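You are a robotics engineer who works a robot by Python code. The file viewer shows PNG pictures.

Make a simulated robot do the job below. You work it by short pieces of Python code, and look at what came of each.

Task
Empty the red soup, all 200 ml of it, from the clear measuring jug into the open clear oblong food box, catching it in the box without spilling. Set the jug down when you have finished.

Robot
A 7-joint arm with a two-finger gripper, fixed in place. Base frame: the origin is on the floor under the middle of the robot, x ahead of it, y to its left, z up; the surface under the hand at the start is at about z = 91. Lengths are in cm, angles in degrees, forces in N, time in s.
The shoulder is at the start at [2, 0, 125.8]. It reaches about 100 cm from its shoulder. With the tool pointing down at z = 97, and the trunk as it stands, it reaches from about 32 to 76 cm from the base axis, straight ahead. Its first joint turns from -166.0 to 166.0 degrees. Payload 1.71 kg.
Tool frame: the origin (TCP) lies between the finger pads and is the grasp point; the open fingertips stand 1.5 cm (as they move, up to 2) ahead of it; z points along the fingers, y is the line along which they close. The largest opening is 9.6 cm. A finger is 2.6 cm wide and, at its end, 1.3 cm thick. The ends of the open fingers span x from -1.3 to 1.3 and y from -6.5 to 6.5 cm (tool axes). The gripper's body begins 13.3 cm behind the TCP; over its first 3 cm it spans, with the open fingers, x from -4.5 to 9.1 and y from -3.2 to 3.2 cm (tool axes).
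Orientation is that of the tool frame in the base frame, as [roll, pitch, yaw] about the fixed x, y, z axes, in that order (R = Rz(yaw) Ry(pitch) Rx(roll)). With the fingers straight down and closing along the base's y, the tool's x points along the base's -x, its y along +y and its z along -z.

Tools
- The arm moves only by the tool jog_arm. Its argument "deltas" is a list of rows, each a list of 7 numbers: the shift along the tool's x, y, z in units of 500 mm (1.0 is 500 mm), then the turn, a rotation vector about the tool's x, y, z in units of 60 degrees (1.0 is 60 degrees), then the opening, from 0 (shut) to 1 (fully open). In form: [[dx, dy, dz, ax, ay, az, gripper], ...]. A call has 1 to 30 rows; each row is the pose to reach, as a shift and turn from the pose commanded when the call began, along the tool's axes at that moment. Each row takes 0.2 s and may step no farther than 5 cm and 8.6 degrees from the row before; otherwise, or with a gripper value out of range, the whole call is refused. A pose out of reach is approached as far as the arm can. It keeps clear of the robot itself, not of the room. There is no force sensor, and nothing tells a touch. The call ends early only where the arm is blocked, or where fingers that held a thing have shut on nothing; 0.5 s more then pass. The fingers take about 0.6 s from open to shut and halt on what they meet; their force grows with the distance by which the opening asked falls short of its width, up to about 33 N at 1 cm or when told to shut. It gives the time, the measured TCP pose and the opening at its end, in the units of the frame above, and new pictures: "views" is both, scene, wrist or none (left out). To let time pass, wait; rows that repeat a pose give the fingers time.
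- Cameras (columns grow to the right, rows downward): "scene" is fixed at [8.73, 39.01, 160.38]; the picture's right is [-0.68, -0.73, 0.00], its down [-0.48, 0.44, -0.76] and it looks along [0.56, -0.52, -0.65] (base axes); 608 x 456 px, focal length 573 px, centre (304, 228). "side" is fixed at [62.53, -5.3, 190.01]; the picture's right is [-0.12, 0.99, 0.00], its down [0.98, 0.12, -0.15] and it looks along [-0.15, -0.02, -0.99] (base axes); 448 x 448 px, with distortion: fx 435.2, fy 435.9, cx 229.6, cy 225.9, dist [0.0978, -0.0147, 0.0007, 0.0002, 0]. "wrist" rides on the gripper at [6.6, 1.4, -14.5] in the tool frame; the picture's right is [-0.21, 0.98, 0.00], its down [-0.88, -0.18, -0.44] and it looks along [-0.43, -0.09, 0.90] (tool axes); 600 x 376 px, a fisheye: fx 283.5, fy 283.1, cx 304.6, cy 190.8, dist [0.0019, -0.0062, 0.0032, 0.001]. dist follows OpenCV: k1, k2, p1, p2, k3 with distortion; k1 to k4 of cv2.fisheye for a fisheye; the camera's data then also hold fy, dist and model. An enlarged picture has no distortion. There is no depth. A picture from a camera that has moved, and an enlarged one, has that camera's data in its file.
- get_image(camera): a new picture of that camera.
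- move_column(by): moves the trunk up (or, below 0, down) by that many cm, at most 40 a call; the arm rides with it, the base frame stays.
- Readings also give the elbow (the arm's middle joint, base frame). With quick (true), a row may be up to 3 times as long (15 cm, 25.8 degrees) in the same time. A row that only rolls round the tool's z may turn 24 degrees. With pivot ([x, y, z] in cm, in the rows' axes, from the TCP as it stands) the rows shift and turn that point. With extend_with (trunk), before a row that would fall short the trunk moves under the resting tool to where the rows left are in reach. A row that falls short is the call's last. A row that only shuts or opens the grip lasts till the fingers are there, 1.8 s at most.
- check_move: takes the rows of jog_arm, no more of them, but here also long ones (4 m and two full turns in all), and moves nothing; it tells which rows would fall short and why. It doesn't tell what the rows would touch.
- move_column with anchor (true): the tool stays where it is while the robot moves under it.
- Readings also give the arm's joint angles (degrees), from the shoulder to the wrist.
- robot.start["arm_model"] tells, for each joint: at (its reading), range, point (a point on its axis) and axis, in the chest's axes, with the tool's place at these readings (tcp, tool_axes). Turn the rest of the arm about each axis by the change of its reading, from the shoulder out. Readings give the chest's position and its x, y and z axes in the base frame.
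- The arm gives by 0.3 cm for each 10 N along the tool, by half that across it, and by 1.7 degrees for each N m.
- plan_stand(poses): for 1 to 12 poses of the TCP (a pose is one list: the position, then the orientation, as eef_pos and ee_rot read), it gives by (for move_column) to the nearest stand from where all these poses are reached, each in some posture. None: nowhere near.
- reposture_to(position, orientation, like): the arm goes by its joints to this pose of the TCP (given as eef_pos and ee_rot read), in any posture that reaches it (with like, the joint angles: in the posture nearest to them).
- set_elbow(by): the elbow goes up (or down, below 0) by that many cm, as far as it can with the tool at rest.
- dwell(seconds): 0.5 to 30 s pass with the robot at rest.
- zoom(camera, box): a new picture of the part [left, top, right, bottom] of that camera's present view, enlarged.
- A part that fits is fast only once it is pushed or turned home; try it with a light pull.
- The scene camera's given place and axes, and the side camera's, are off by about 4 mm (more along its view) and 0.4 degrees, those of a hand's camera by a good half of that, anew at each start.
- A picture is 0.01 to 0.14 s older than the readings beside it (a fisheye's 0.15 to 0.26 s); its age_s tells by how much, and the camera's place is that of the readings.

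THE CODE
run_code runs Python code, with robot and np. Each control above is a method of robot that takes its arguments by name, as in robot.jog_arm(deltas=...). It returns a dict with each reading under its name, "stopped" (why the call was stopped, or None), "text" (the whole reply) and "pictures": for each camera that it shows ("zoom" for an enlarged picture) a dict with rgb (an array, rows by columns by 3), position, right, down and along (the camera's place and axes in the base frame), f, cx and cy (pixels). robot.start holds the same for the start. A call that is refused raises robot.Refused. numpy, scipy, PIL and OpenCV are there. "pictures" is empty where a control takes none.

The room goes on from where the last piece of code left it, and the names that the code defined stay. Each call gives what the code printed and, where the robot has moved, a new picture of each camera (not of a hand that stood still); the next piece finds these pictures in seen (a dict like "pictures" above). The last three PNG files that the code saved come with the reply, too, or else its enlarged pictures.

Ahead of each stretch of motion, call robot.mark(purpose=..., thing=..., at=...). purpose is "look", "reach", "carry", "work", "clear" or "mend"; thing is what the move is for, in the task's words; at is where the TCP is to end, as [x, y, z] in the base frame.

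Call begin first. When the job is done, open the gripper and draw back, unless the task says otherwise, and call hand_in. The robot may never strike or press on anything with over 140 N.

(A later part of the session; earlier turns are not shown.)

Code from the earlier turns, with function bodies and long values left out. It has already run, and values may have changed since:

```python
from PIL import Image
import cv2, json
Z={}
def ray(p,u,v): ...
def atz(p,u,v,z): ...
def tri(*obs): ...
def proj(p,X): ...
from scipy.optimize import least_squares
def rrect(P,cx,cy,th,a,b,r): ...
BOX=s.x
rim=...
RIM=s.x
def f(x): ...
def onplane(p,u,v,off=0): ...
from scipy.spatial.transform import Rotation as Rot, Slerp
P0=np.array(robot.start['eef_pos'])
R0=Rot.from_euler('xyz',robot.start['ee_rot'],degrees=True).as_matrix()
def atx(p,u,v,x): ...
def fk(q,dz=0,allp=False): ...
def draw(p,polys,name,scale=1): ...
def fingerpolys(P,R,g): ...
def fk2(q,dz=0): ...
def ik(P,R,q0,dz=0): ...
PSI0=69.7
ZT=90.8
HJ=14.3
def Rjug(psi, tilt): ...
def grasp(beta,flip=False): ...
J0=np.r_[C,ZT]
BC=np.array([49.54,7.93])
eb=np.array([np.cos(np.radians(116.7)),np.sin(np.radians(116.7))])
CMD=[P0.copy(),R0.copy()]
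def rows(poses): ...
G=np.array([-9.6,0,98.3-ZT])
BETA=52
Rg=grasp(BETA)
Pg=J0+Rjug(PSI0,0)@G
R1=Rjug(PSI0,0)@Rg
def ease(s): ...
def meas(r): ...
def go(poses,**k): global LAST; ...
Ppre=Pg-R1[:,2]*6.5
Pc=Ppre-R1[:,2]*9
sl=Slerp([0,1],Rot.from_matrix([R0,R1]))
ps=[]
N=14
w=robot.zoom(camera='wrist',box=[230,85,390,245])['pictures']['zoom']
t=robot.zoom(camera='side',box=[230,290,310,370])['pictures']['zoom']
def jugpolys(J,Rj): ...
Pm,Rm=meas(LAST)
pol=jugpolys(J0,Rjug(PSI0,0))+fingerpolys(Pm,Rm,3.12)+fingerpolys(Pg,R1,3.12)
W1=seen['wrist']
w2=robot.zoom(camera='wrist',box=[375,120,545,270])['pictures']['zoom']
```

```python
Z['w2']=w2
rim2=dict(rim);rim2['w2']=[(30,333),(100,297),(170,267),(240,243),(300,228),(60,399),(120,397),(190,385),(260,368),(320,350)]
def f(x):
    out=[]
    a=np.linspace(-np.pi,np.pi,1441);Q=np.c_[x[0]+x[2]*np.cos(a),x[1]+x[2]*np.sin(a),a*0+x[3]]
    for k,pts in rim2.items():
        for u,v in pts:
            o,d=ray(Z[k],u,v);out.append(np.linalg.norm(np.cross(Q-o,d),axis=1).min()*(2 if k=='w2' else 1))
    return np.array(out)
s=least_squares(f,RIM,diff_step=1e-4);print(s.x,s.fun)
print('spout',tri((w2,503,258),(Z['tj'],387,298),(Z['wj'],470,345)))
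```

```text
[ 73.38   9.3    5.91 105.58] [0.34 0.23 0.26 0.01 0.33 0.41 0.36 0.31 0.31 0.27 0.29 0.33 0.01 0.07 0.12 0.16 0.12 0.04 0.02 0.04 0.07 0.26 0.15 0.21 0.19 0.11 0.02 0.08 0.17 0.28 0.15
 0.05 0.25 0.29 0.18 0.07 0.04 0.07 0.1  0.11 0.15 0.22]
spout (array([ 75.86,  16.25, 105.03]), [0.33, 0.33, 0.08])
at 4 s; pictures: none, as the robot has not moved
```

```python
HJ=14.6;LIP=np.array([7.1,0,HJ])
G=np.array([-9.53,0,98.6-ZT]);Rg=Rot.from_euler('y',-1.7,degrees=True).as_matrix()@grasp(BETA)
Pg=J0+Rjug(PSI0,0)@G;R1=Rjug(PSI0,0)@Rg
Pa,Ra=CMD[0].copy(),CMD[1].copy();sl=Slerp([0,1],Rot.from_matrix([Ra,R1]))
ps=[(Pa+(Pg-Pa)*ease(i/6),sl(ease(i/6)).as_matrix(),.32) for i in range(1,7)]+[(Pg,R1,.32),(Pg,R1,0)]
robot.mark(purpose='reach',thing='clear measuring jug (handle)',at=Pg.round(1).tolist())
r=go(ps,views='wrist')
w=robot.zoom(camera='wrist',box=[230,85,390,285])['pictures']['zoom']
t=robot.zoom(camera='side',box=[235,305,350,420])['pictures']['zoom']
sj=robot.zoom(camera='scene',box=[95,170,245,320])['pictures']['zoom']
```

```text
t: 5.9
eef_pos: [70.04, 0.47, 98.62]
ee_rot: [177.9, 38.1, 158.5]
finger_gap: 0.96
joint angles: [-22.3, 52.5, -22.4, 104.7, 10.0, -9.7, 24.3]
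elbow: [34.23, 11.53, 147.4]
joints allow a turn about the tool's z of: [280.0, -330.0]
trunk travel left (down, up): [-33.7, 4.9]
chest position: [2.1, -0.03, 125.76]
chest axes: [[0.9999, -0.0002, -0.0167], [0.0002, 1.0, 0.0], [0.0167, 0.0, 0.9999]]
stopped None err [-0.2   0.06  0.02] [-0.09 -0.09  0.09]
at 6 s; pictures: scene, wrist, side, 024_zoom.png, 025_zoom.png, 026_zoom.png
```

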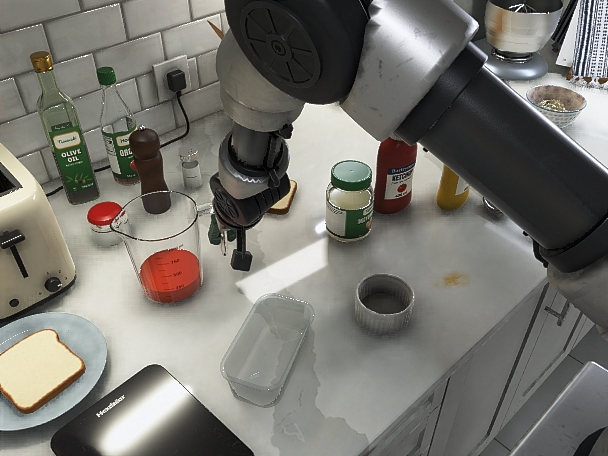

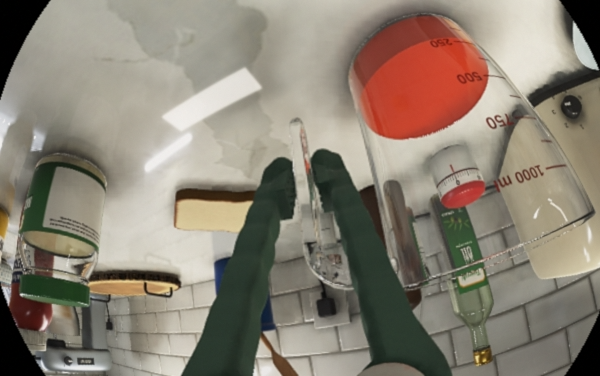

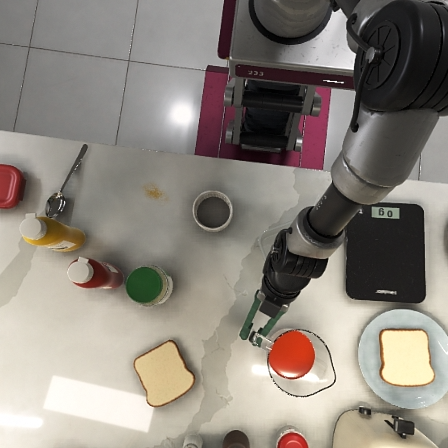

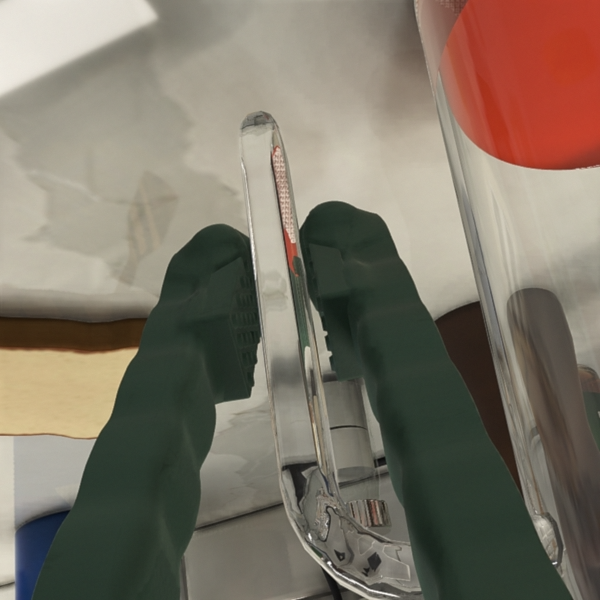

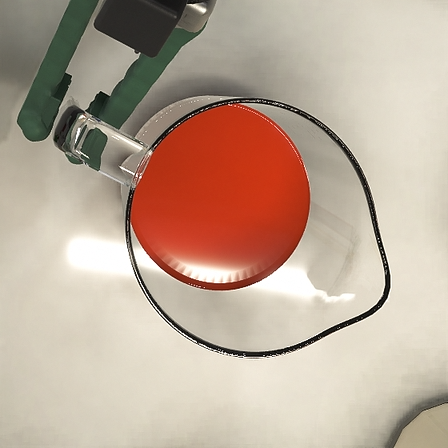

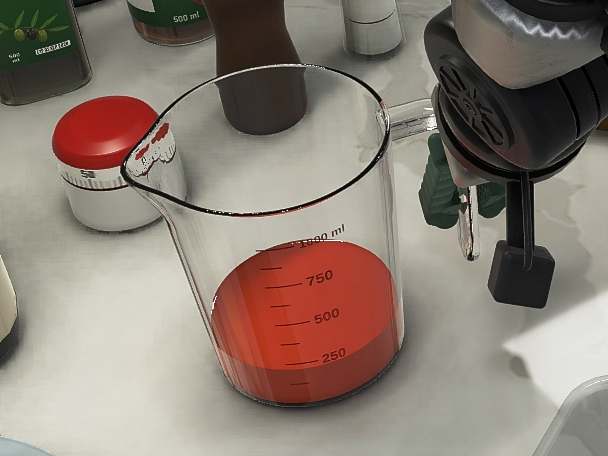

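```python
WG=seen['wrist'];PG_m,RG_m=meas(LAST)
up=np.array([-0.8,-0.3,6.5])
ps=[(Pg+up*np.array([ease(i/6)**3,ease(i/6)**3,ease(i/6)]),R1,0) for i in range(1,7)]
robot.mark(purpose='carry',thing='clear measuring jug',at=(Pg+up).round(1).tolist())
r=go(ps)
W2=robot.get_image(camera='wrist')['pictures']['wrist']
def cmp(A,B,name):
    a=cv2.cvtColor(A['rgb'],cv2.COLOR_RGB2GRAY);b=cv2.cvtColor(B['rgb'],cv2.COLOR_RGB2GRAY)
    Image.fromarray(cv2.resize(np.dstack([a,b,b]),None,fx=2,fy=2,interpolation=cv2.INTER_CUBIC)).save(name)
cmp(WG,W2,'a.png')
def jugpose(P,R):
    Rj=R@Rg.T;return P-Rj@G,Rj
draw(W2,jugpolys(*jugpose(*meas(LAST))),'b.png',2)
```

```text
t: 7.7
eef_pos: [69.2, 0.1, 105.28]
ee_rot: [177.9, 37.8, 158.5]
finger_gap: 1.0
joint angles: [-23.5, 44.1, -24.5, 107.4, 8.9, -4.0, 22.6]
elbow: [30.91, 10.54, 152.13]
joints allow a turn about the tool's z of: [230.0, -330.0]
trunk travel left (down, up): [-33.7, 4.9]
chest position: [2.14, -0.01, 125.75]
chest axes: [[0.9999, -0.0001, -0.017], [0.0001, 1.0, -0.0002], [0.017, 0.0002, 0.9999]]
stopped None err [-0.24 -0.01  0.18] [0.02 0.18 0.09]
at 8 s; pictures: scene, wrist, side, a.png, b.png
```

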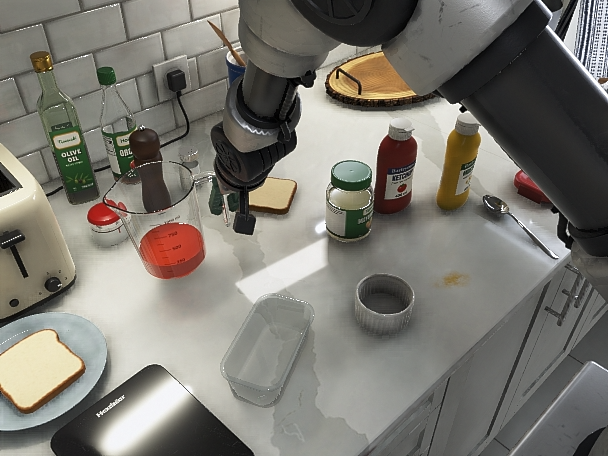

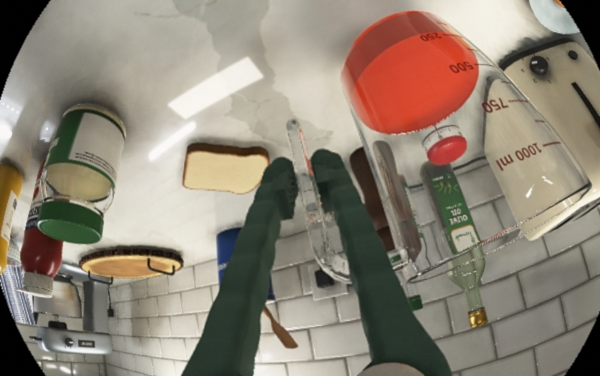

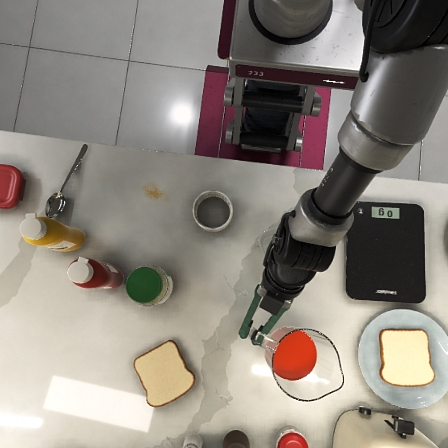

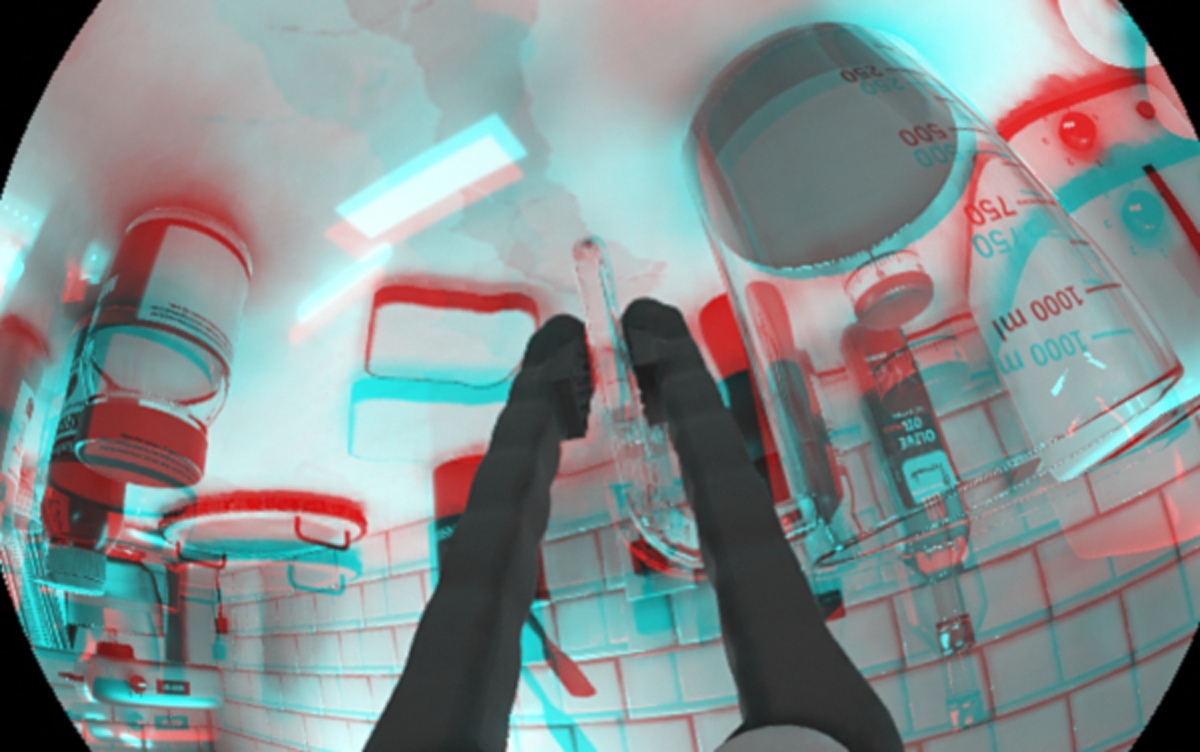

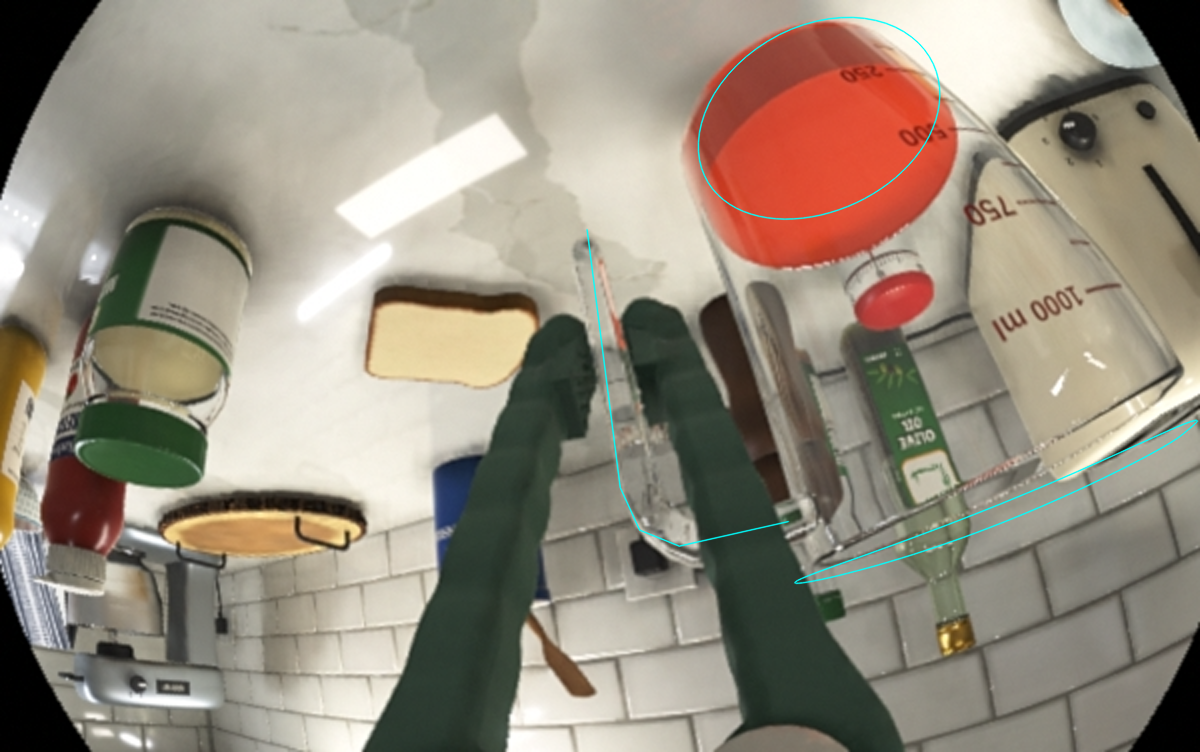

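```python
import time
time.sleep(0.5)
r=robot.get_image(camera='wrist');W3=r['pictures']['wrist'];print(r['text'])
cmp(W2,W3,'a.png')
t=robot.zoom(camera='side',box=[235,305,350,420])['pictures']['zoom']
sj=robot.zoom(camera='scene',box=[95,145,245,295])['pictures']['zoom']
pol=jugpolys(*jugpose(*meas(LAST)))
draw(t,pol,'b.png');draw(sj,pol,'c.png')
```

```text
taken
at 8 s; pictures: a.png, b.png, c.png
```

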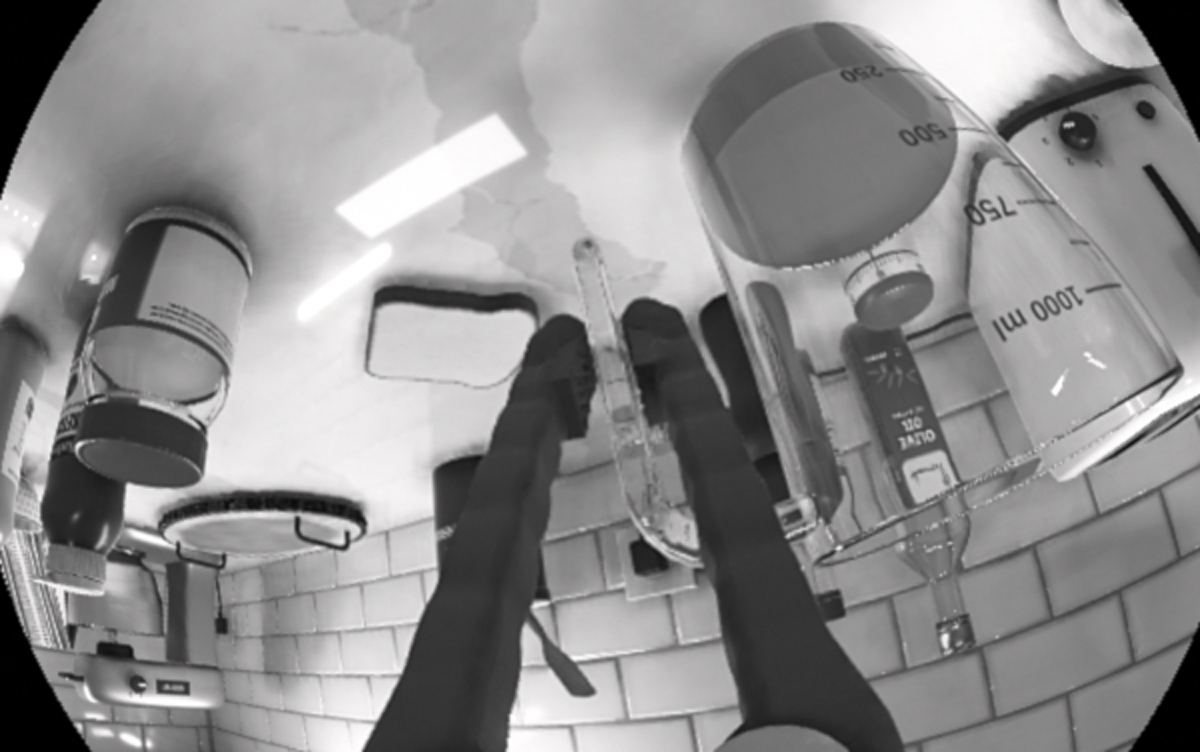

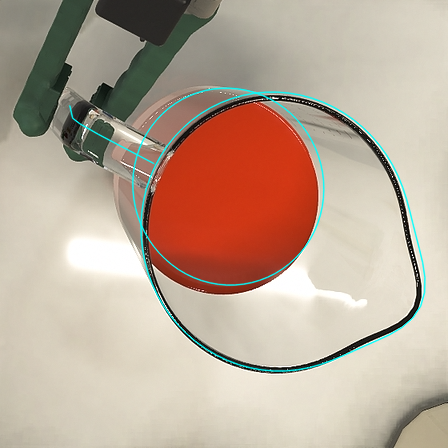

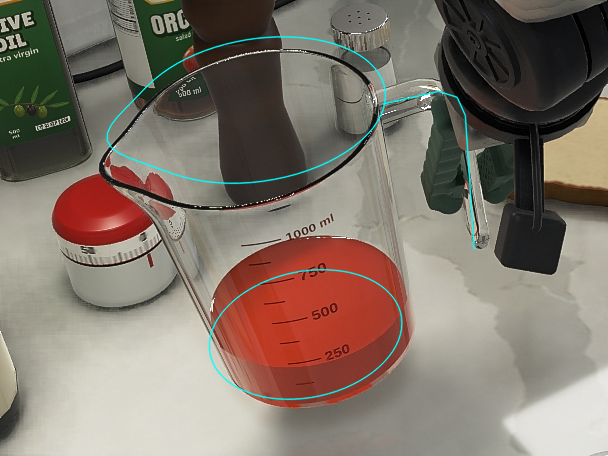

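```python
def onwall(p,u,v):
    o,d=ray(p,u,v);ts=np.arange(5,40,.01);X=(o+ts[:,None]*d-J0)@Rjug(PSI0,0);e=np.hypot(X[:,0],X[:,1])-(5+.9*X[:,2]/HJ)
    i=np.argmax(e<0) if (e<0).any() else e.argmin();return X[i]
feat=[((1092,336),(1088,289)),((1003,365),(997,329)),((984,245),(974,212)),((923,156),(908,138)),((868,86),(848,76))]
FP=[onwall(WG,a[0]/2,a[1]/2) for a,b in feat]+[LIP,np.array([-9.3,0,2.9]),np.array([-5.9,0,HJ])]
FP=np.array(FP);print(FP)
UV0=np.array([a for a,b in feat]+[(1194,416),(592,238),(806,576)])/2
UV1=np.array([b for a,b in feat]+[(1181,372),(586,240),(816,563)])/2
res0=UV0-proj(WG,J0+FP@Rjug(PSI0,0).T)
Rg0=Rjug(PSI0,0).T@RG_m;G0=Rjug(PSI0,0).T@(PG_m-J0)
def fitsag(W,UV,idx=None):
    P,R=meas(LAST);idx=list(range(len(FP))) if idx is None else idx
    def f(x):
        Rs=Rot.from_rotvec(np.radians(x[:3])).as_matrix();Rj=R@Rg0.T@Rs
        return np.r_[(proj(W,P+(FP[idx]-G0+x[3:])@Rj.T)+res0[idx]-UV).ravel(),x[3:]*5]
    s=least_squares(f,np.zeros(6));print('sag',s.x,'rms',s.fun.std());return s.x
x=fitsag(W3,UV1)
```

```text
[[ 0.65  5.72 12.29]
 [-1.75  5.48 12.29]
 [-0.8   5.53  9.65]
 [-0.81  5.35  6.75]
 [-0.79  5.16  3.67]
 [ 7.1   0.   14.6 ]
 [-9.3   0.    2.9 ]
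 [-5.9   0.   14.6 ]]
sag [-1.27  4.1  -0.88 -0.07 -0.05 -0.19] rms 1.8617163645076489
at 8 s; pictures: none, as the robot has not moved
```

```python
SAG=x.copy()
def tcp_for(lip,psi,tilt,sag=None):
    sag=SAG if sag is None else sag
    Rj=Rjug(psi,tilt);Rs=Rot.from_rotvec(np.radians(sag[:3])).as_matrix()
    return np.array(lip)-Rj@(LIP-G0+sag[3:]),Rj@Rs.T@Rg0
def jugpose(P,R,sag=None):
    sag=SAG if sag is None else sag
    Rj=R@Rg0.T@Rot.from_rotvec(np.radians(sag[:3])).as_matrix();return P+Rj@(sag[3:]-G0),Rj
aa,zz=np.meshgrid(np.linspace(-np.pi,np.pi,73),np.linspace(0,HJ,30));aa=aa.ravel();zz=zz.ravel()
rr=5+.92*zz/HJ+1.15*np.exp(-(aa/.35)**2)*np.clip((zz-HJ+3)/3,0,1)**1.5;JC=np.c_[rr*np.cos(aa),rr*np.sin(aa),zz]
JC=np.r_[JC,[[-10.1,0,z] for z in range(3,14)]]
def clear(P,R,sag=None):
    J,Rj=jugpose(P,R,sag);X=J+JC@Rj.T
    box=np.hypot(np.maximum(abs(rrect(X,*BOX[:6])+.3)-.3,0),np.maximum(X[:,2]-BOX[6],0)).min()
    cyl=lambda c,r,z:np.hypot(np.maximum(np.linalg.norm(X[:,:2]-c,axis=1)-r,0),np.maximum(X[:,2]-z,0)).min()
    return np.array([X[:,2].min()-ZT,box,cyl([44.9,-11.4],4.7,95.3),cyl([62.8,-22.2],4.8,104)])
PSI=114;LXY=BC-2.3*eb
Pe,Re=tcp_for(np.r_[LXY,103],PSI,48)
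Pa,Ra=CMD[0].copy(),CMD[1].copy()
Ja,Rja=jugpose(Pa,Ra);e0=Rot.from_matrix(Rja).as_euler('ZYX',degrees=True);print(e0)
Rs=Rot.from_rotvec(np.radians(SAG[:3])).as_matrix()
carry=[];N=18
for i in range(1,N+1):
    s=ease(i/N);s2=ease((i/N)**1.3)
    Rj=Rot.from_euler('ZYX',[e0[0]+(PSI-e0[0])*s,e0[1]+(48-e0[1])*s2,e0[2]*(1-s)],degrees=True).as_matrix()
    carry.append((Pa+(Pe-Pa)*s+[0,0,1.0*np.sin(np.pi*s)],Rj@Rs.T@Rg0,0))
    print(i,carry[-1][0],clear(*carry[-1][:2]))
lipz=lambda t:np.interp(t,[48,54,60,70,80,120],[103,101,99.6,98.5,98.1,98.1])
pour=[(*tcp_for(np.r_[LXY,lipz(t)],PSI,t),0) for t in range(54,121,6)]
for p in pour: print(p[0],clear(*p[:2]))
print(robot.check_move(deltas=rows(carry+pour))['text'])
```

```text
[68.69  4.04 -1.19]
1 [ 69.33   0.03 105.18] [ 5.35 11.98 22.39 17.37]
2 [ 69.01  -0.2  105.41] [ 5.49 11.45 22.07 17.03]
3 [ 68.51  -0.55 105.76] [ 5.67 10.6  21.56 16.5 ]
4 [ 67.85  -1.02 106.22] [ 5.84  9.5  20.92 15.79]
5 [ 67.07  -1.58 106.75] [ 5.97  8.18 20.17 14.93]
6 [ 66.18  -2.21 107.33] [ 6.04  6.73 19.09 13.96]
7 [ 65.21  -2.9  107.92] [ 6.03  5.24 17.35 12.92]
8 [ 64.19  -3.62 108.49] [ 5.93  3.81 15.51 11.84]
9 [ 63.14  -4.36 109.01] [ 5.75  2.55 13.62 10.78]
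10 [ 62.09  -5.11 109.45] [ 5.49  1.59 11.74  9.81]
11 [ 61.07  -5.83 109.83] [5.19 1.19 9.92 8.96]
12 [ 60.11  -6.52 110.13] [4.88 1.27 8.23 8.26]
13 [ 59.22  -7.15 110.37] [4.59 1.58 6.74 7.73]
14 [ 58.43  -7.71 110.56] [4.36 1.98 5.49 7.36]
15 [ 57.77  -8.18 110.71] [4.18 2.33 4.54 7.14]
16 [ 57.27  -8.53 110.82] [4.07 2.57 3.9  7.03]
17 [ 56.95  -8.76 110.89] [4.01 2.7  3.54 6.98]
18 [ 56.84  -8.84 110.91] [3.99 2.74 3.43 6.88]
[ 56.47  -8.   110.54] [3.32 1.96 3.29 6.9 ]
[ 56.03  -7.02 110.66] [3.32 1.48 3.42 7.13]
[ 55.53  -5.89 111.4 ] [4.12 1.58 3.87 7.56]
[ 54.97  -4.64 112.15] [5.11 1.73 4.45 8.32]
[ 54.36  -3.27 113.03] [6.4  2.14 5.27 9.5 ]
[ 53.7  -1.8 113.9] [ 7.33  2.7   6.26 11.  ]
[ 53.01  -0.25 114.68] [ 7.33  3.27  7.33 11.22]
[ 52.3    1.36 115.28] [ 7.33  3.37  8.36 11.52]
[ 51.55   3.03 115.69] [ 7.33  3.35  9.32 11.98]
[ 50.8    4.72 115.9 ] [ 7.33  3.34 10.18 12.6 ]
[ 50.04   6.43 115.93] [ 7.33  3.31 10.95 13.48]
[ 49.28   8.13 115.75] [ 7.33  3.26 11.62 14.59]
every row is in reach
at 8 s; pictures: scene, wrist, side
```

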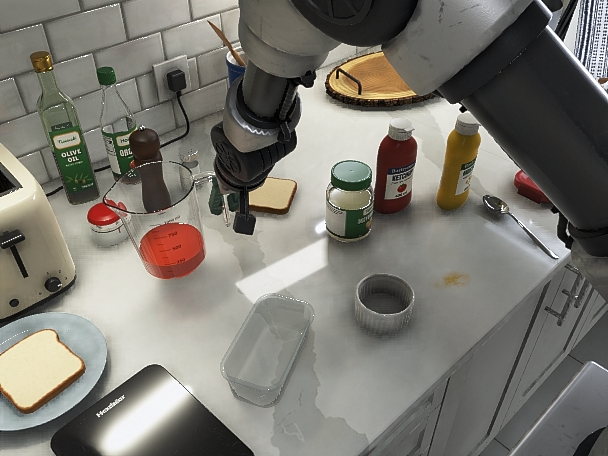

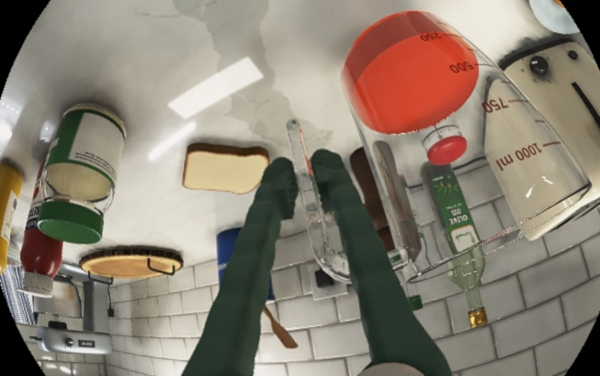

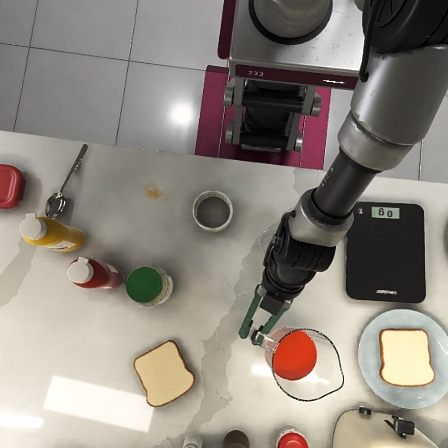

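```python
carry=[];N=20
for i in range(1,N+1):
    s=ease(i/N);s2=ease((i/N)**1.2)
    Rj=Rot.from_euler('ZYX',[e0[0]+(PSI-e0[0])*s,e0[1]+(48-e0[1])*s2,e0[2]*(1-s)],degrees=True).as_matrix()
    carry.append((Pa+(Pe-Pa)*s+[0,0,3.0*np.sin(np.pi*s)],Rj@Rs.T@Rg0,0))
print(np.min([clear(*c[:2]) for c in carry],0))
robot.mark(purpose='carry',thing='clear measuring jug to the food box',at=Pe.round(1).tolist())
r=go(carry)
def boxpolys():
    cx,cy,th,a,b,r,z=BOX;P=[]
    for k,(sx,sy) in enumerate([(1,1),(-1,1),(-1,-1),(1,-1)]):
        for an in np.linspace(0,np.pi/2,6)+k*np.pi/2: P.append([sx*(a-r)+r*np.cos(an),sy*(b-r)+r*np.sin(an),0])
    P=np.array(P+P[:1]);return [(P@Rot.from_euler('z',th).as_matrix().T+[cx,cy,z],(255,255,0))]
def look():
    global W,T,SC
    W=robot.get_image(camera='wrist')['pictures']['wrist']
    T=robot.zoom(camera='side',box=[175,170,355,350])['pictures']['zoom']
    SC=robot.zoom(camera='scene',box=[170,170,430,420])['pictures']['zoom']
    J,Rj=jugpose(*meas(LAST));L=J+Rj@LIP
    pol=jugpolys(J,Rj)+boxpolys()+[([L,[L[0],L[1],ZT]],(0,255,0))]
    draw(W,pol,'a.png',2);draw(T,pol,'b.png');draw(SC,pol,'c.png')
look()
```

```text
[3.99 2.15 3.43 6.88]
t: 12.1
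eef_pos: [56.67, -8.82, 111.15]
ee_rot: [-131.8, 25.9, -128.7]
finger_gap: 1.0
joint angles: [-35.3, 38.4, -48.2, 140.2, -11.4, -41.9, -19.4]
elbow: [25.76, 13.26, 155.64]
joints allow a turn about the tool's z of: [340.0, -240.0]
trunk travel left (down, up): [-33.7, 4.9]
chest position: [2.12, -0.03, 125.75]
chest axes: [[0.9999, -0.0001, -0.0169], [0.0001, 1.0, 0.0], [0.0169, 0.0, 0.9999]]
stopped None err [-0.17  0.02  0.24] [ 0.14 -0.01  0.13]
at 12 s; pictures: scene, wrist, side, a.png, b.png, c.png
```

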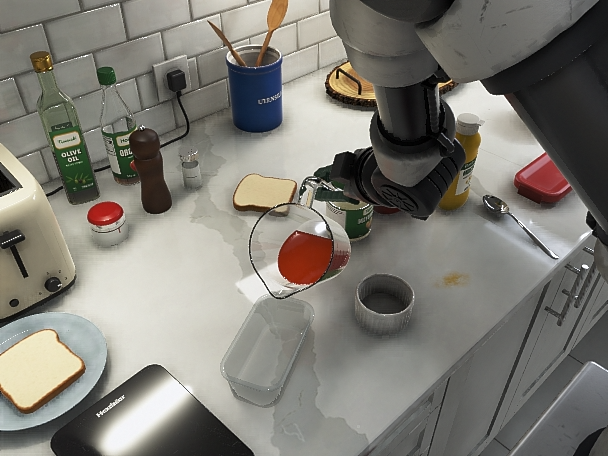

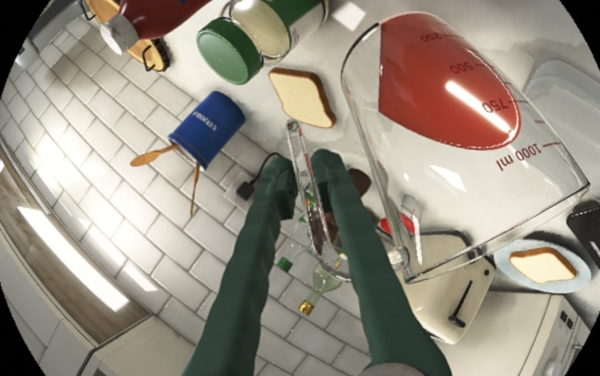

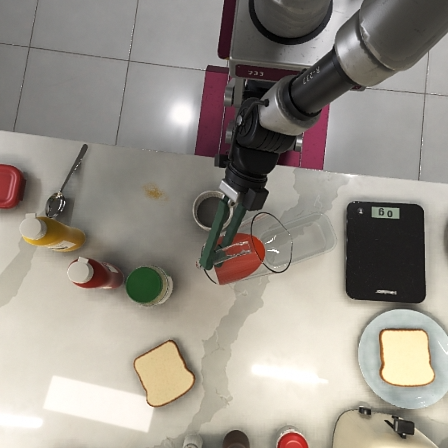

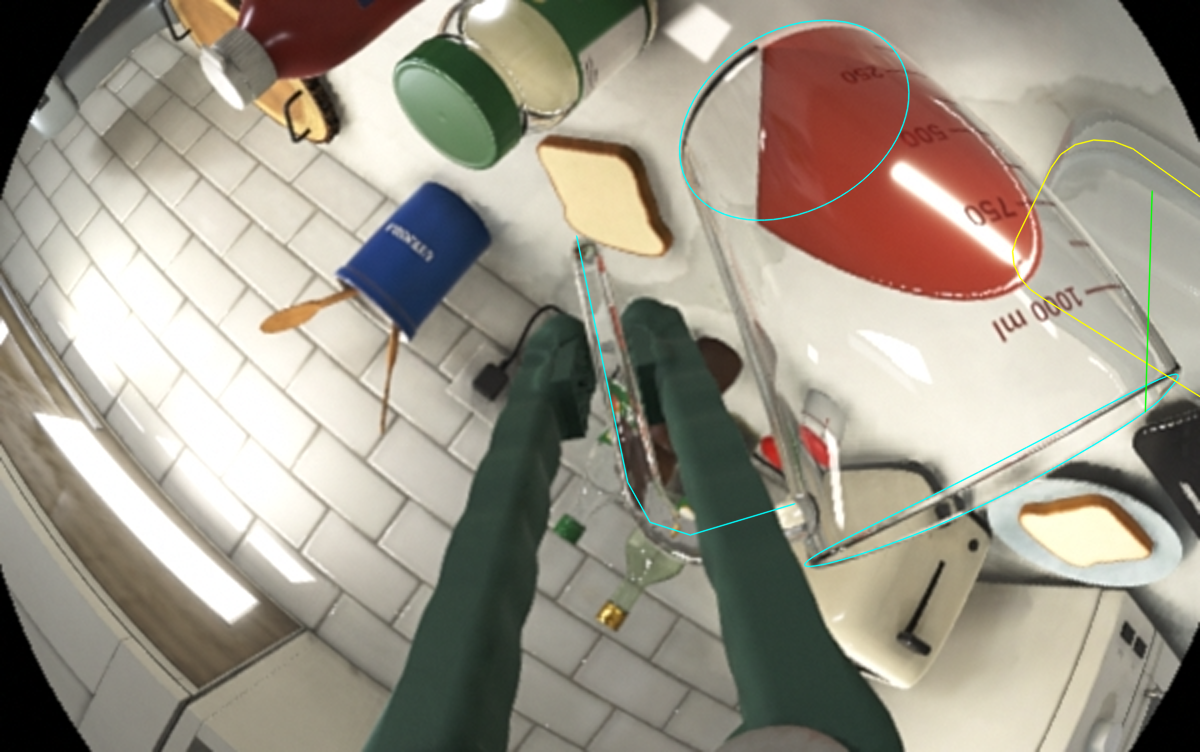

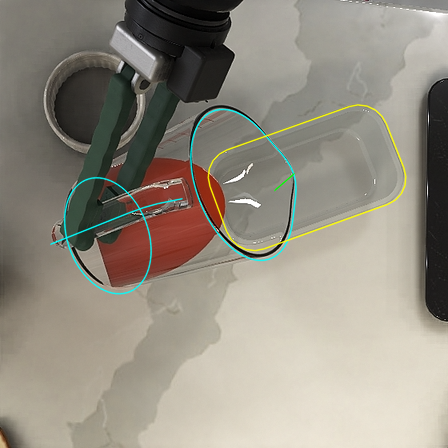

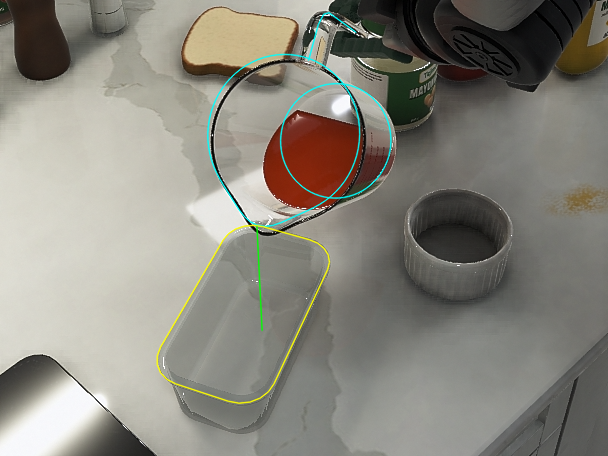

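```python
from scipy.interpolate import PchipInterpolator as PI
lipz=PI([48,54,60,70,80,95,120],[103,101.2,99.9,98.7,98.2,98.0,98.0])
tl=PI([0,1,5,16,24,30],[48,49.5,59.5,69.5,80,94])
pour=[(*tcp_for(np.r_[LXY,lipz(tl(i))],PSI,float(tl(i))),0) for i in range(1,31)]
pour2=[(*tcp_for(np.r_[LXY,lipz(t)],PSI,t),0) for t in [94+18*ease(i/8) for i in range(1,9)]]
chk=robot.check_move(deltas=rows(pour[1::2]+pour2))['text'];print(chk)
assert 'every row' in chk
robot.mark(purpose='work',thing='pour the red soup from the jug into the food box',at=pour2[-1][0].round(1).tolist())
r=go(pour)
if r['stopped'] is None and np.linalg.norm(meas(r)[0]-CMD[0])<1:
    r=go(pour2)
W=robot.zoom(camera='wrist',box=[330,0,600,290]);T=robot.zoom(camera='side',box=[215,170,375,330]);SC=robot.zoom(camera='scene',box=[170,190,410,420])
```

```text
every row is in reach
t: 19.1
eef_pos: [52.36, 0.76, 115.08]
ee_rot: [-92.0, 0.5, -119.1]
finger_gap: 1.0
joint angles: [-80.7, 78.3, -62.0, 144.4, 46.4, -42.0, -37.7]
elbow: [11.86, 38.72, 132.0]
joints allow a turn about the tool's z of: [270.0, -220.0]
trunk travel left (down, up): [-33.7, 4.9]
chest position: [2.03, 0.01, 125.63]
chest axes: [[0.9999, -0.0001, -0.0167], [0.0001, 1.0, -0.0001], [0.0167, 0.0001, 0.9999]]
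stopped None err [-0.18 -0.06  0.08] [ 0.16 -0.02  0.1 ]
t: 21.8
eef_pos: [50.15, 5.79, 115.88]
ee_rot: [-77.4, -10.3, -120.3]
finger_gap: 1.0
joint angles: [-91.1, 89.9, -58.5, 139.6, 76.6, -41.2, -63.4]
elbow: [4.46, 40.31, 123.61]
joints allow a turn about the tool's z of: [250.0, 0.0]
trunk travel left (down, up): [-33.7, 4.9]
chest position: [2.16, -0.09, 125.66]
chest axes: [[0.9999, 0.0, -0.0167], [0.0, 1.0, -0.0001], [0.0167, 0.0001, 0.9999]]
stopped None err [-0.14 -0.07  0.04] [0.04 0.01 0.18]
at 24 s; pictures: scene, wrist, side, 044_zoom.png, 045_zoom.png, 046_zoom.png
```

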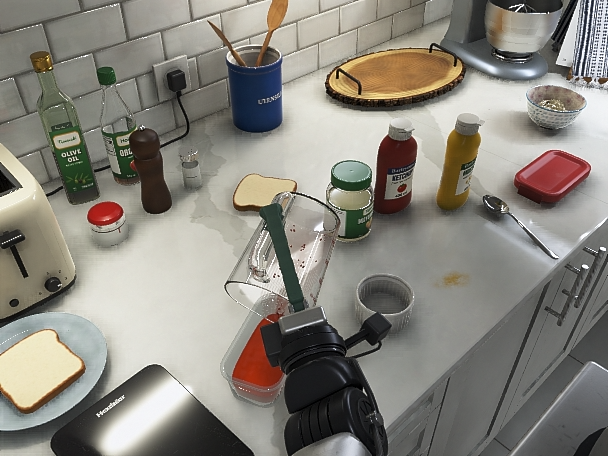

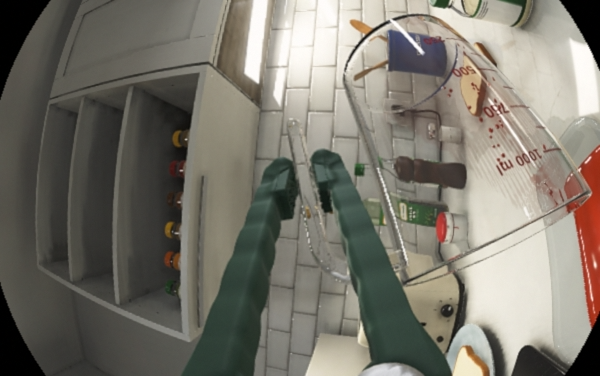

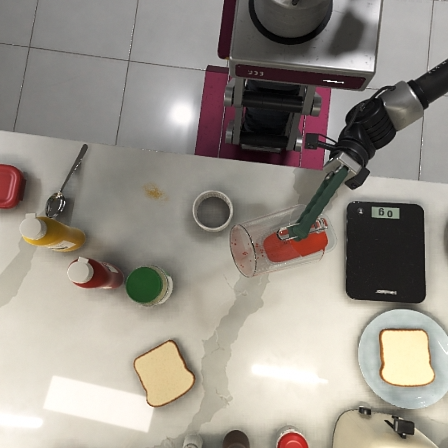

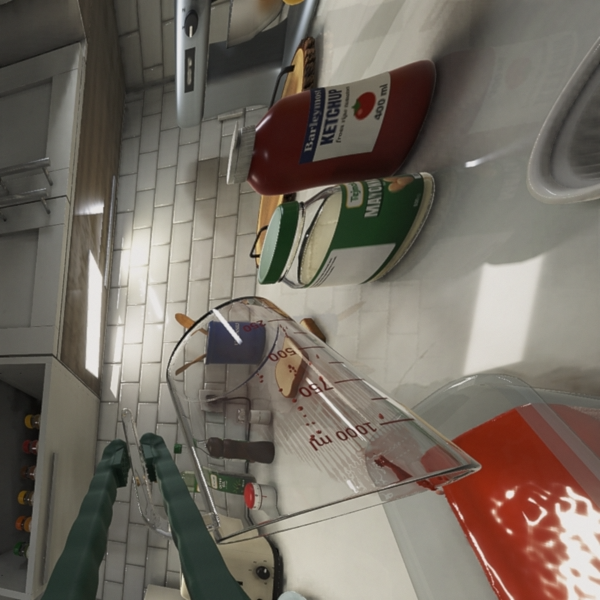

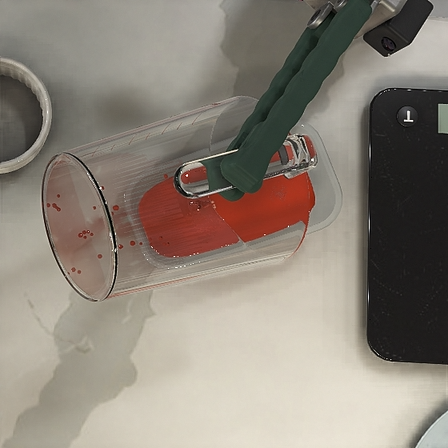

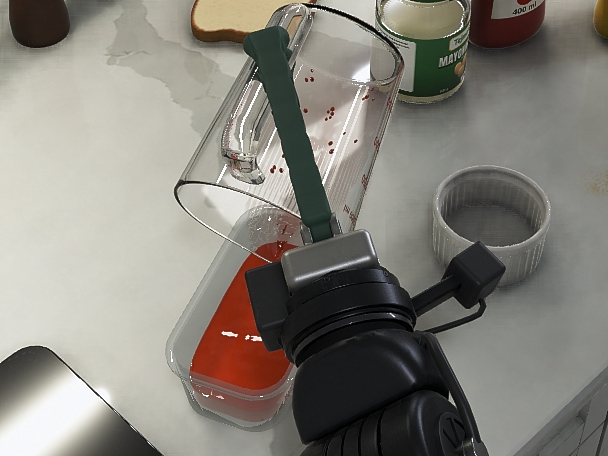

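```python
r=robot.dwell(seconds=4);print(r['t'])
W=robot.zoom(camera='wrist',box=[450,80,600,250]);T=robot.zoom(camera='side',box=[225,185,340,300]);SC=robot.zoom(camera='scene',box=[220,220,350,340])
```

```text
30.6
at 31 s; pictures: scene, wrist, side, 049_zoom.png, 050_zoom.png, 051_zoom.png
```

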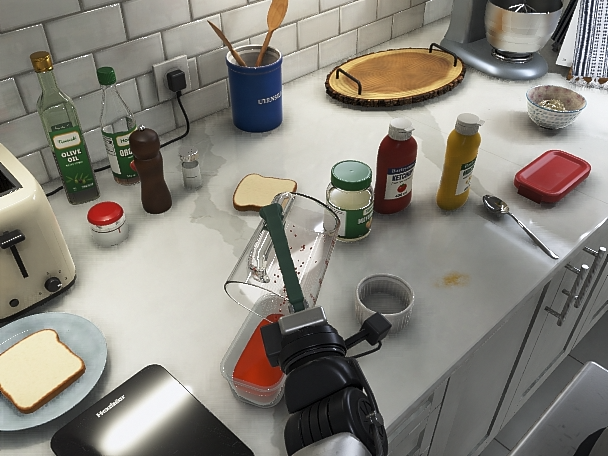

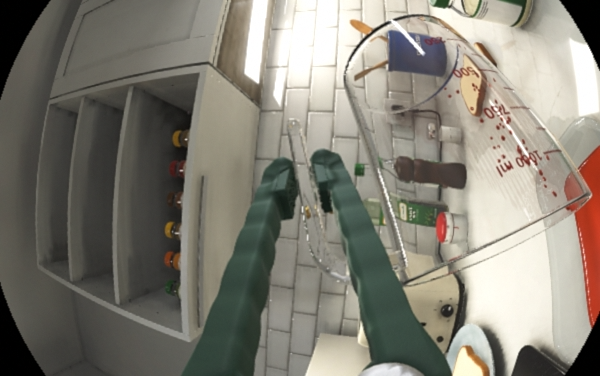

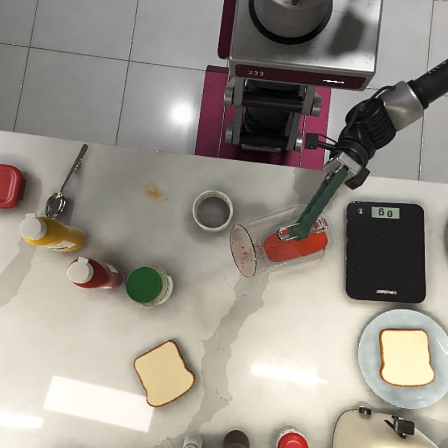

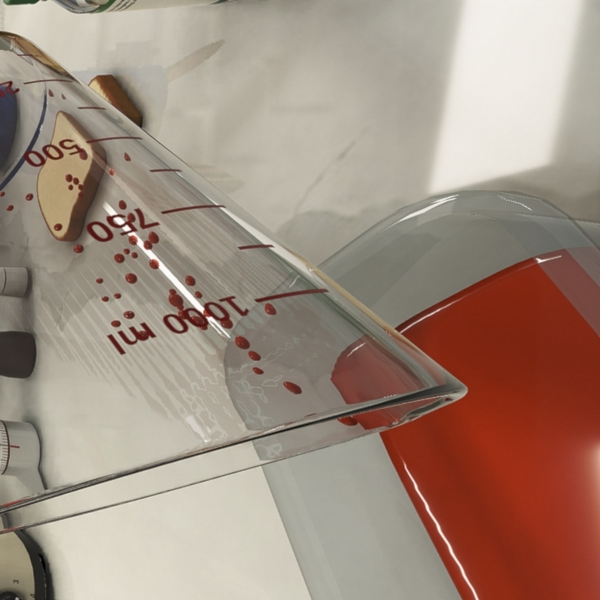

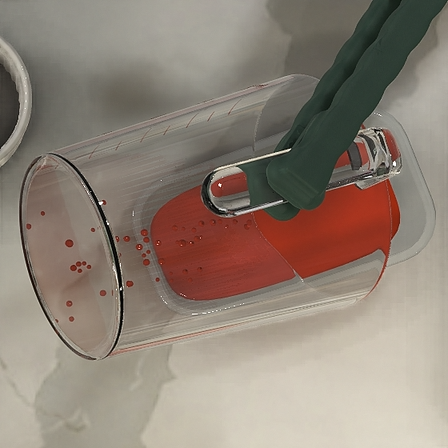

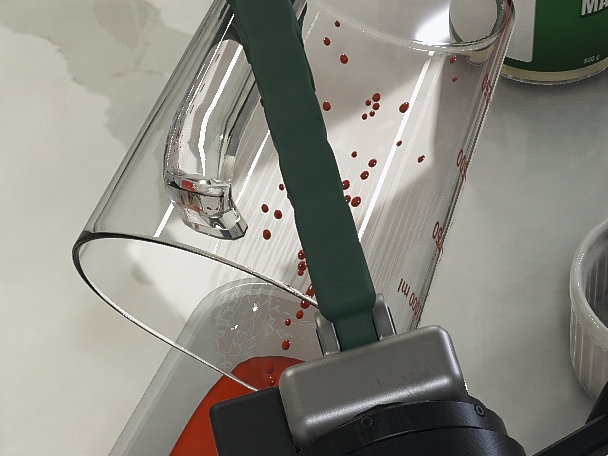

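```python
SAG2=SAG*np.array([1,.75,1,1,1,1])
keys=[tcp_for(np.r_[LXY,lipz(t)+1.5*ease(min(1,(112-t)/45))],PSI,t) for t in np.linspace(112,48,17)]
Pb,Rb=keys[-1]
Pf,Rf=tcp_for(J0+Rjug(PSI0,0)@LIP+[0,0,1.5],PSI0,0,SAG2)
ef=Rot.from_matrix(jugpose(Pf,Rf)[1]).as_euler('ZYX',degrees=True)
c1=Pb+[1.5,-3,1.5];c2=Pf+[-.5,-.5,13]
for s in np.linspace(0,1,25)[1:]:
    P=(1-s)**3*Pb+3*s*(1-s)**2*c1+3*s*s*(1-s)*c2+s**3*Pf
    a=min(1,s/.8);b=1-(1-min(1,s/.75))**1.6
    Rj=Rot.from_euler('ZYX',[PSI+(ef[0]-PSI)*ease(a),48+(ef[1]-48)*b,ef[2]*a],degrees=True).as_matrix()
    keys.append((P,Rj@Rs.T@Rg0))
KP=np.array([k[0] for k in keys]);KR=Rot.from_matrix([k[1] for k in keys])
d=np.r_[0,np.cumsum(np.hypot(np.linalg.norm(np.diff(KP,axis=0),axis=1)/3.5,np.degrees((KR[1:]*KR[:-1].inv()).magnitude())/8))];d/=d[-1]
v=np.minimum(1,np.minimum(np.arange(1,31)/4,np.arange(30,0,-1)/5));u=np.cumsum(v)/v.sum();u[-1]=1
sl=Slerp(d,KR);back=[(np.array([np.interp(s,d,KP[:,k]) for k in range(3)]),sl(s).as_matrix(),0) for s in u]
pr=CMD
for b_ in back:
    print(b_[0],clear(*b_[:2]),round(np.linalg.norm(b_[0]-pr[0]),1),round(np.degrees(Rot.from_matrix(b_[1]@pr[1].T).magnitude()),1));pr=b_
chk=robot.check_move(deltas=rows(back))['text'];print(chk)
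if 'every row' in chk and np.min([clear(*b_[:2])[1:] for b_ in back])>1.8:
    robot.mark(purpose='carry',thing='clear measuring jug back to its place',at=(Pf-[0,0,1.5]).round(1).tolist())
    r=go(back)
    W4=robot.get_image(camera='wrist')['pictures']['wrist'];cmp(WG,W4,'a.png')
    draw(W4,jugpolys(*jugpose(*meas(LAST),SAG2)),'b.png',2)
```

```text
[ 50.46   5.48 115.84] [ 7.23  3.25 10.46 12.95] 0.4 1.3
[ 50.8    4.73 115.84] [ 7.26  3.29 10.14 12.6 ] 0.8 2.6
[ 51.3    3.61 115.81] [ 7.35  3.37  9.65 12.17] 1.2 4.0
[ 51.96   2.13 115.7 ] [ 7.54  3.52  8.98 11.72] 1.6 5.3
[ 52.61   0.67 115.5 ] [ 7.78  3.72  8.3  11.38] 1.6 5.3
[ 53.24  -0.76 115.22] [ 8.1   3.87  7.6  11.16] 1.6 5.4
[ 53.85  -2.14 114.81] [ 8.45  3.67  6.86 11.04] 1.6 5.4
[ 54.44  -3.46 114.29] [7.6  3.45 6.12 9.82] 1.5 5.5
[ 55.    -4.71 113.7 ] [6.64 3.26 5.41 8.67] 1.5 5.5
[ 55.52  -5.87 113.05] [5.77 3.1  4.78 7.77] 1.4 5.6
[ 56.    -6.96 112.49] [5.15 3.09 4.32 7.18] 1.3 5.7
[ 56.44  -7.94 112.26] [5.03 3.38 4.13 6.92] 1.1 6.0
[ 56.82  -8.8  112.4 ] [5.46 3.89 4.27 6.88] 1.0 6.1
[ 57.23  -9.21 112.66] [6.21 4.14 4.84 7.3 ] 0.6 6.3
[ 57.82  -9.32 112.85] [7.05 4.05 5.87 7.6 ] 0.6 6.3
[ 58.56  -9.12 112.96] [7.87 3.69 7.24 7.68] 0.8 6.2
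[ 59.39  -8.74 112.98] [8.64 3.64 8.75 7.92] 0.9 6.1
[ 60.28  -8.2  112.91] [ 9.32  4.12 10.37  8.31] 1.0 6.0
[ 61.22  -7.55 112.74] [ 9.9   4.84 12.05  8.85] 1.2 5.9
[ 62.2   -6.8  112.47] [10.37  5.65 13.79  9.56] 1.3 5.8
[ 63.22  -5.95 112.07] [10.68  6.49 15.58 10.42] 1.4 5.7
[ 64.29  -5.02 111.52] [10.82  7.39 17.42 11.44] 1.5 5.5
[ 65.41  -4.   110.76] [10.71  8.42 19.3  12.64] 1.7 5.2
[ 66.6   -2.88 109.67] [10.2   9.57 20.58 14.04] 2.0 4.7
[ 67.86  -1.64 108.03] [ 8.95 10.73 21.42 15.64] 2.4 3.3
[ 69.    -0.5  105.75] [ 6.68 11.64 22.12 17.04] 2.8 0.7
[ 69.6    0.12 103.65] [ 4.58 12.24 22.49 17.81] 2.3 0.0
[ 69.88   0.41 102.  ] [ 2.93 12.5  22.68 18.17] 1.7 0.0
[ 69.97   0.51 100.87] [ 1.81 12.56 22.75 18.29] 1.1 0.0
[ 70.02   0.55 100.31] [ 1.24 12.58 22.8  18.35] 0.6 0.0
every row is in reach
t: 37.5
eef_pos: [69.7, 0.65, 100.44]
ee_rot: [174.2, 36.7, 157.2]
finger_gap: 0.99
joint angles: [-18.4, 48.9, -19.0, 106.0, -2.1, -9.1, 33.3]
elbow: [33.79, 8.97, 149.28]
joints allow a turn about the tool's z of: [280.0, -330.0]
trunk travel left (down, up): [-33.7, 4.9]
chest position: [2.17, -0.1, 125.66]
chest axes: [[0.9999, 0.0, -0.0168], [0.0, 1.0, -0.0001], [0.0168, 0.0001, 0.9999]]
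stopped None err [-0.32  0.1   0.13] [-0.07  0.06  0.07]
at 38 s; pictures: scene, wrist, side, a.png, b.png
```

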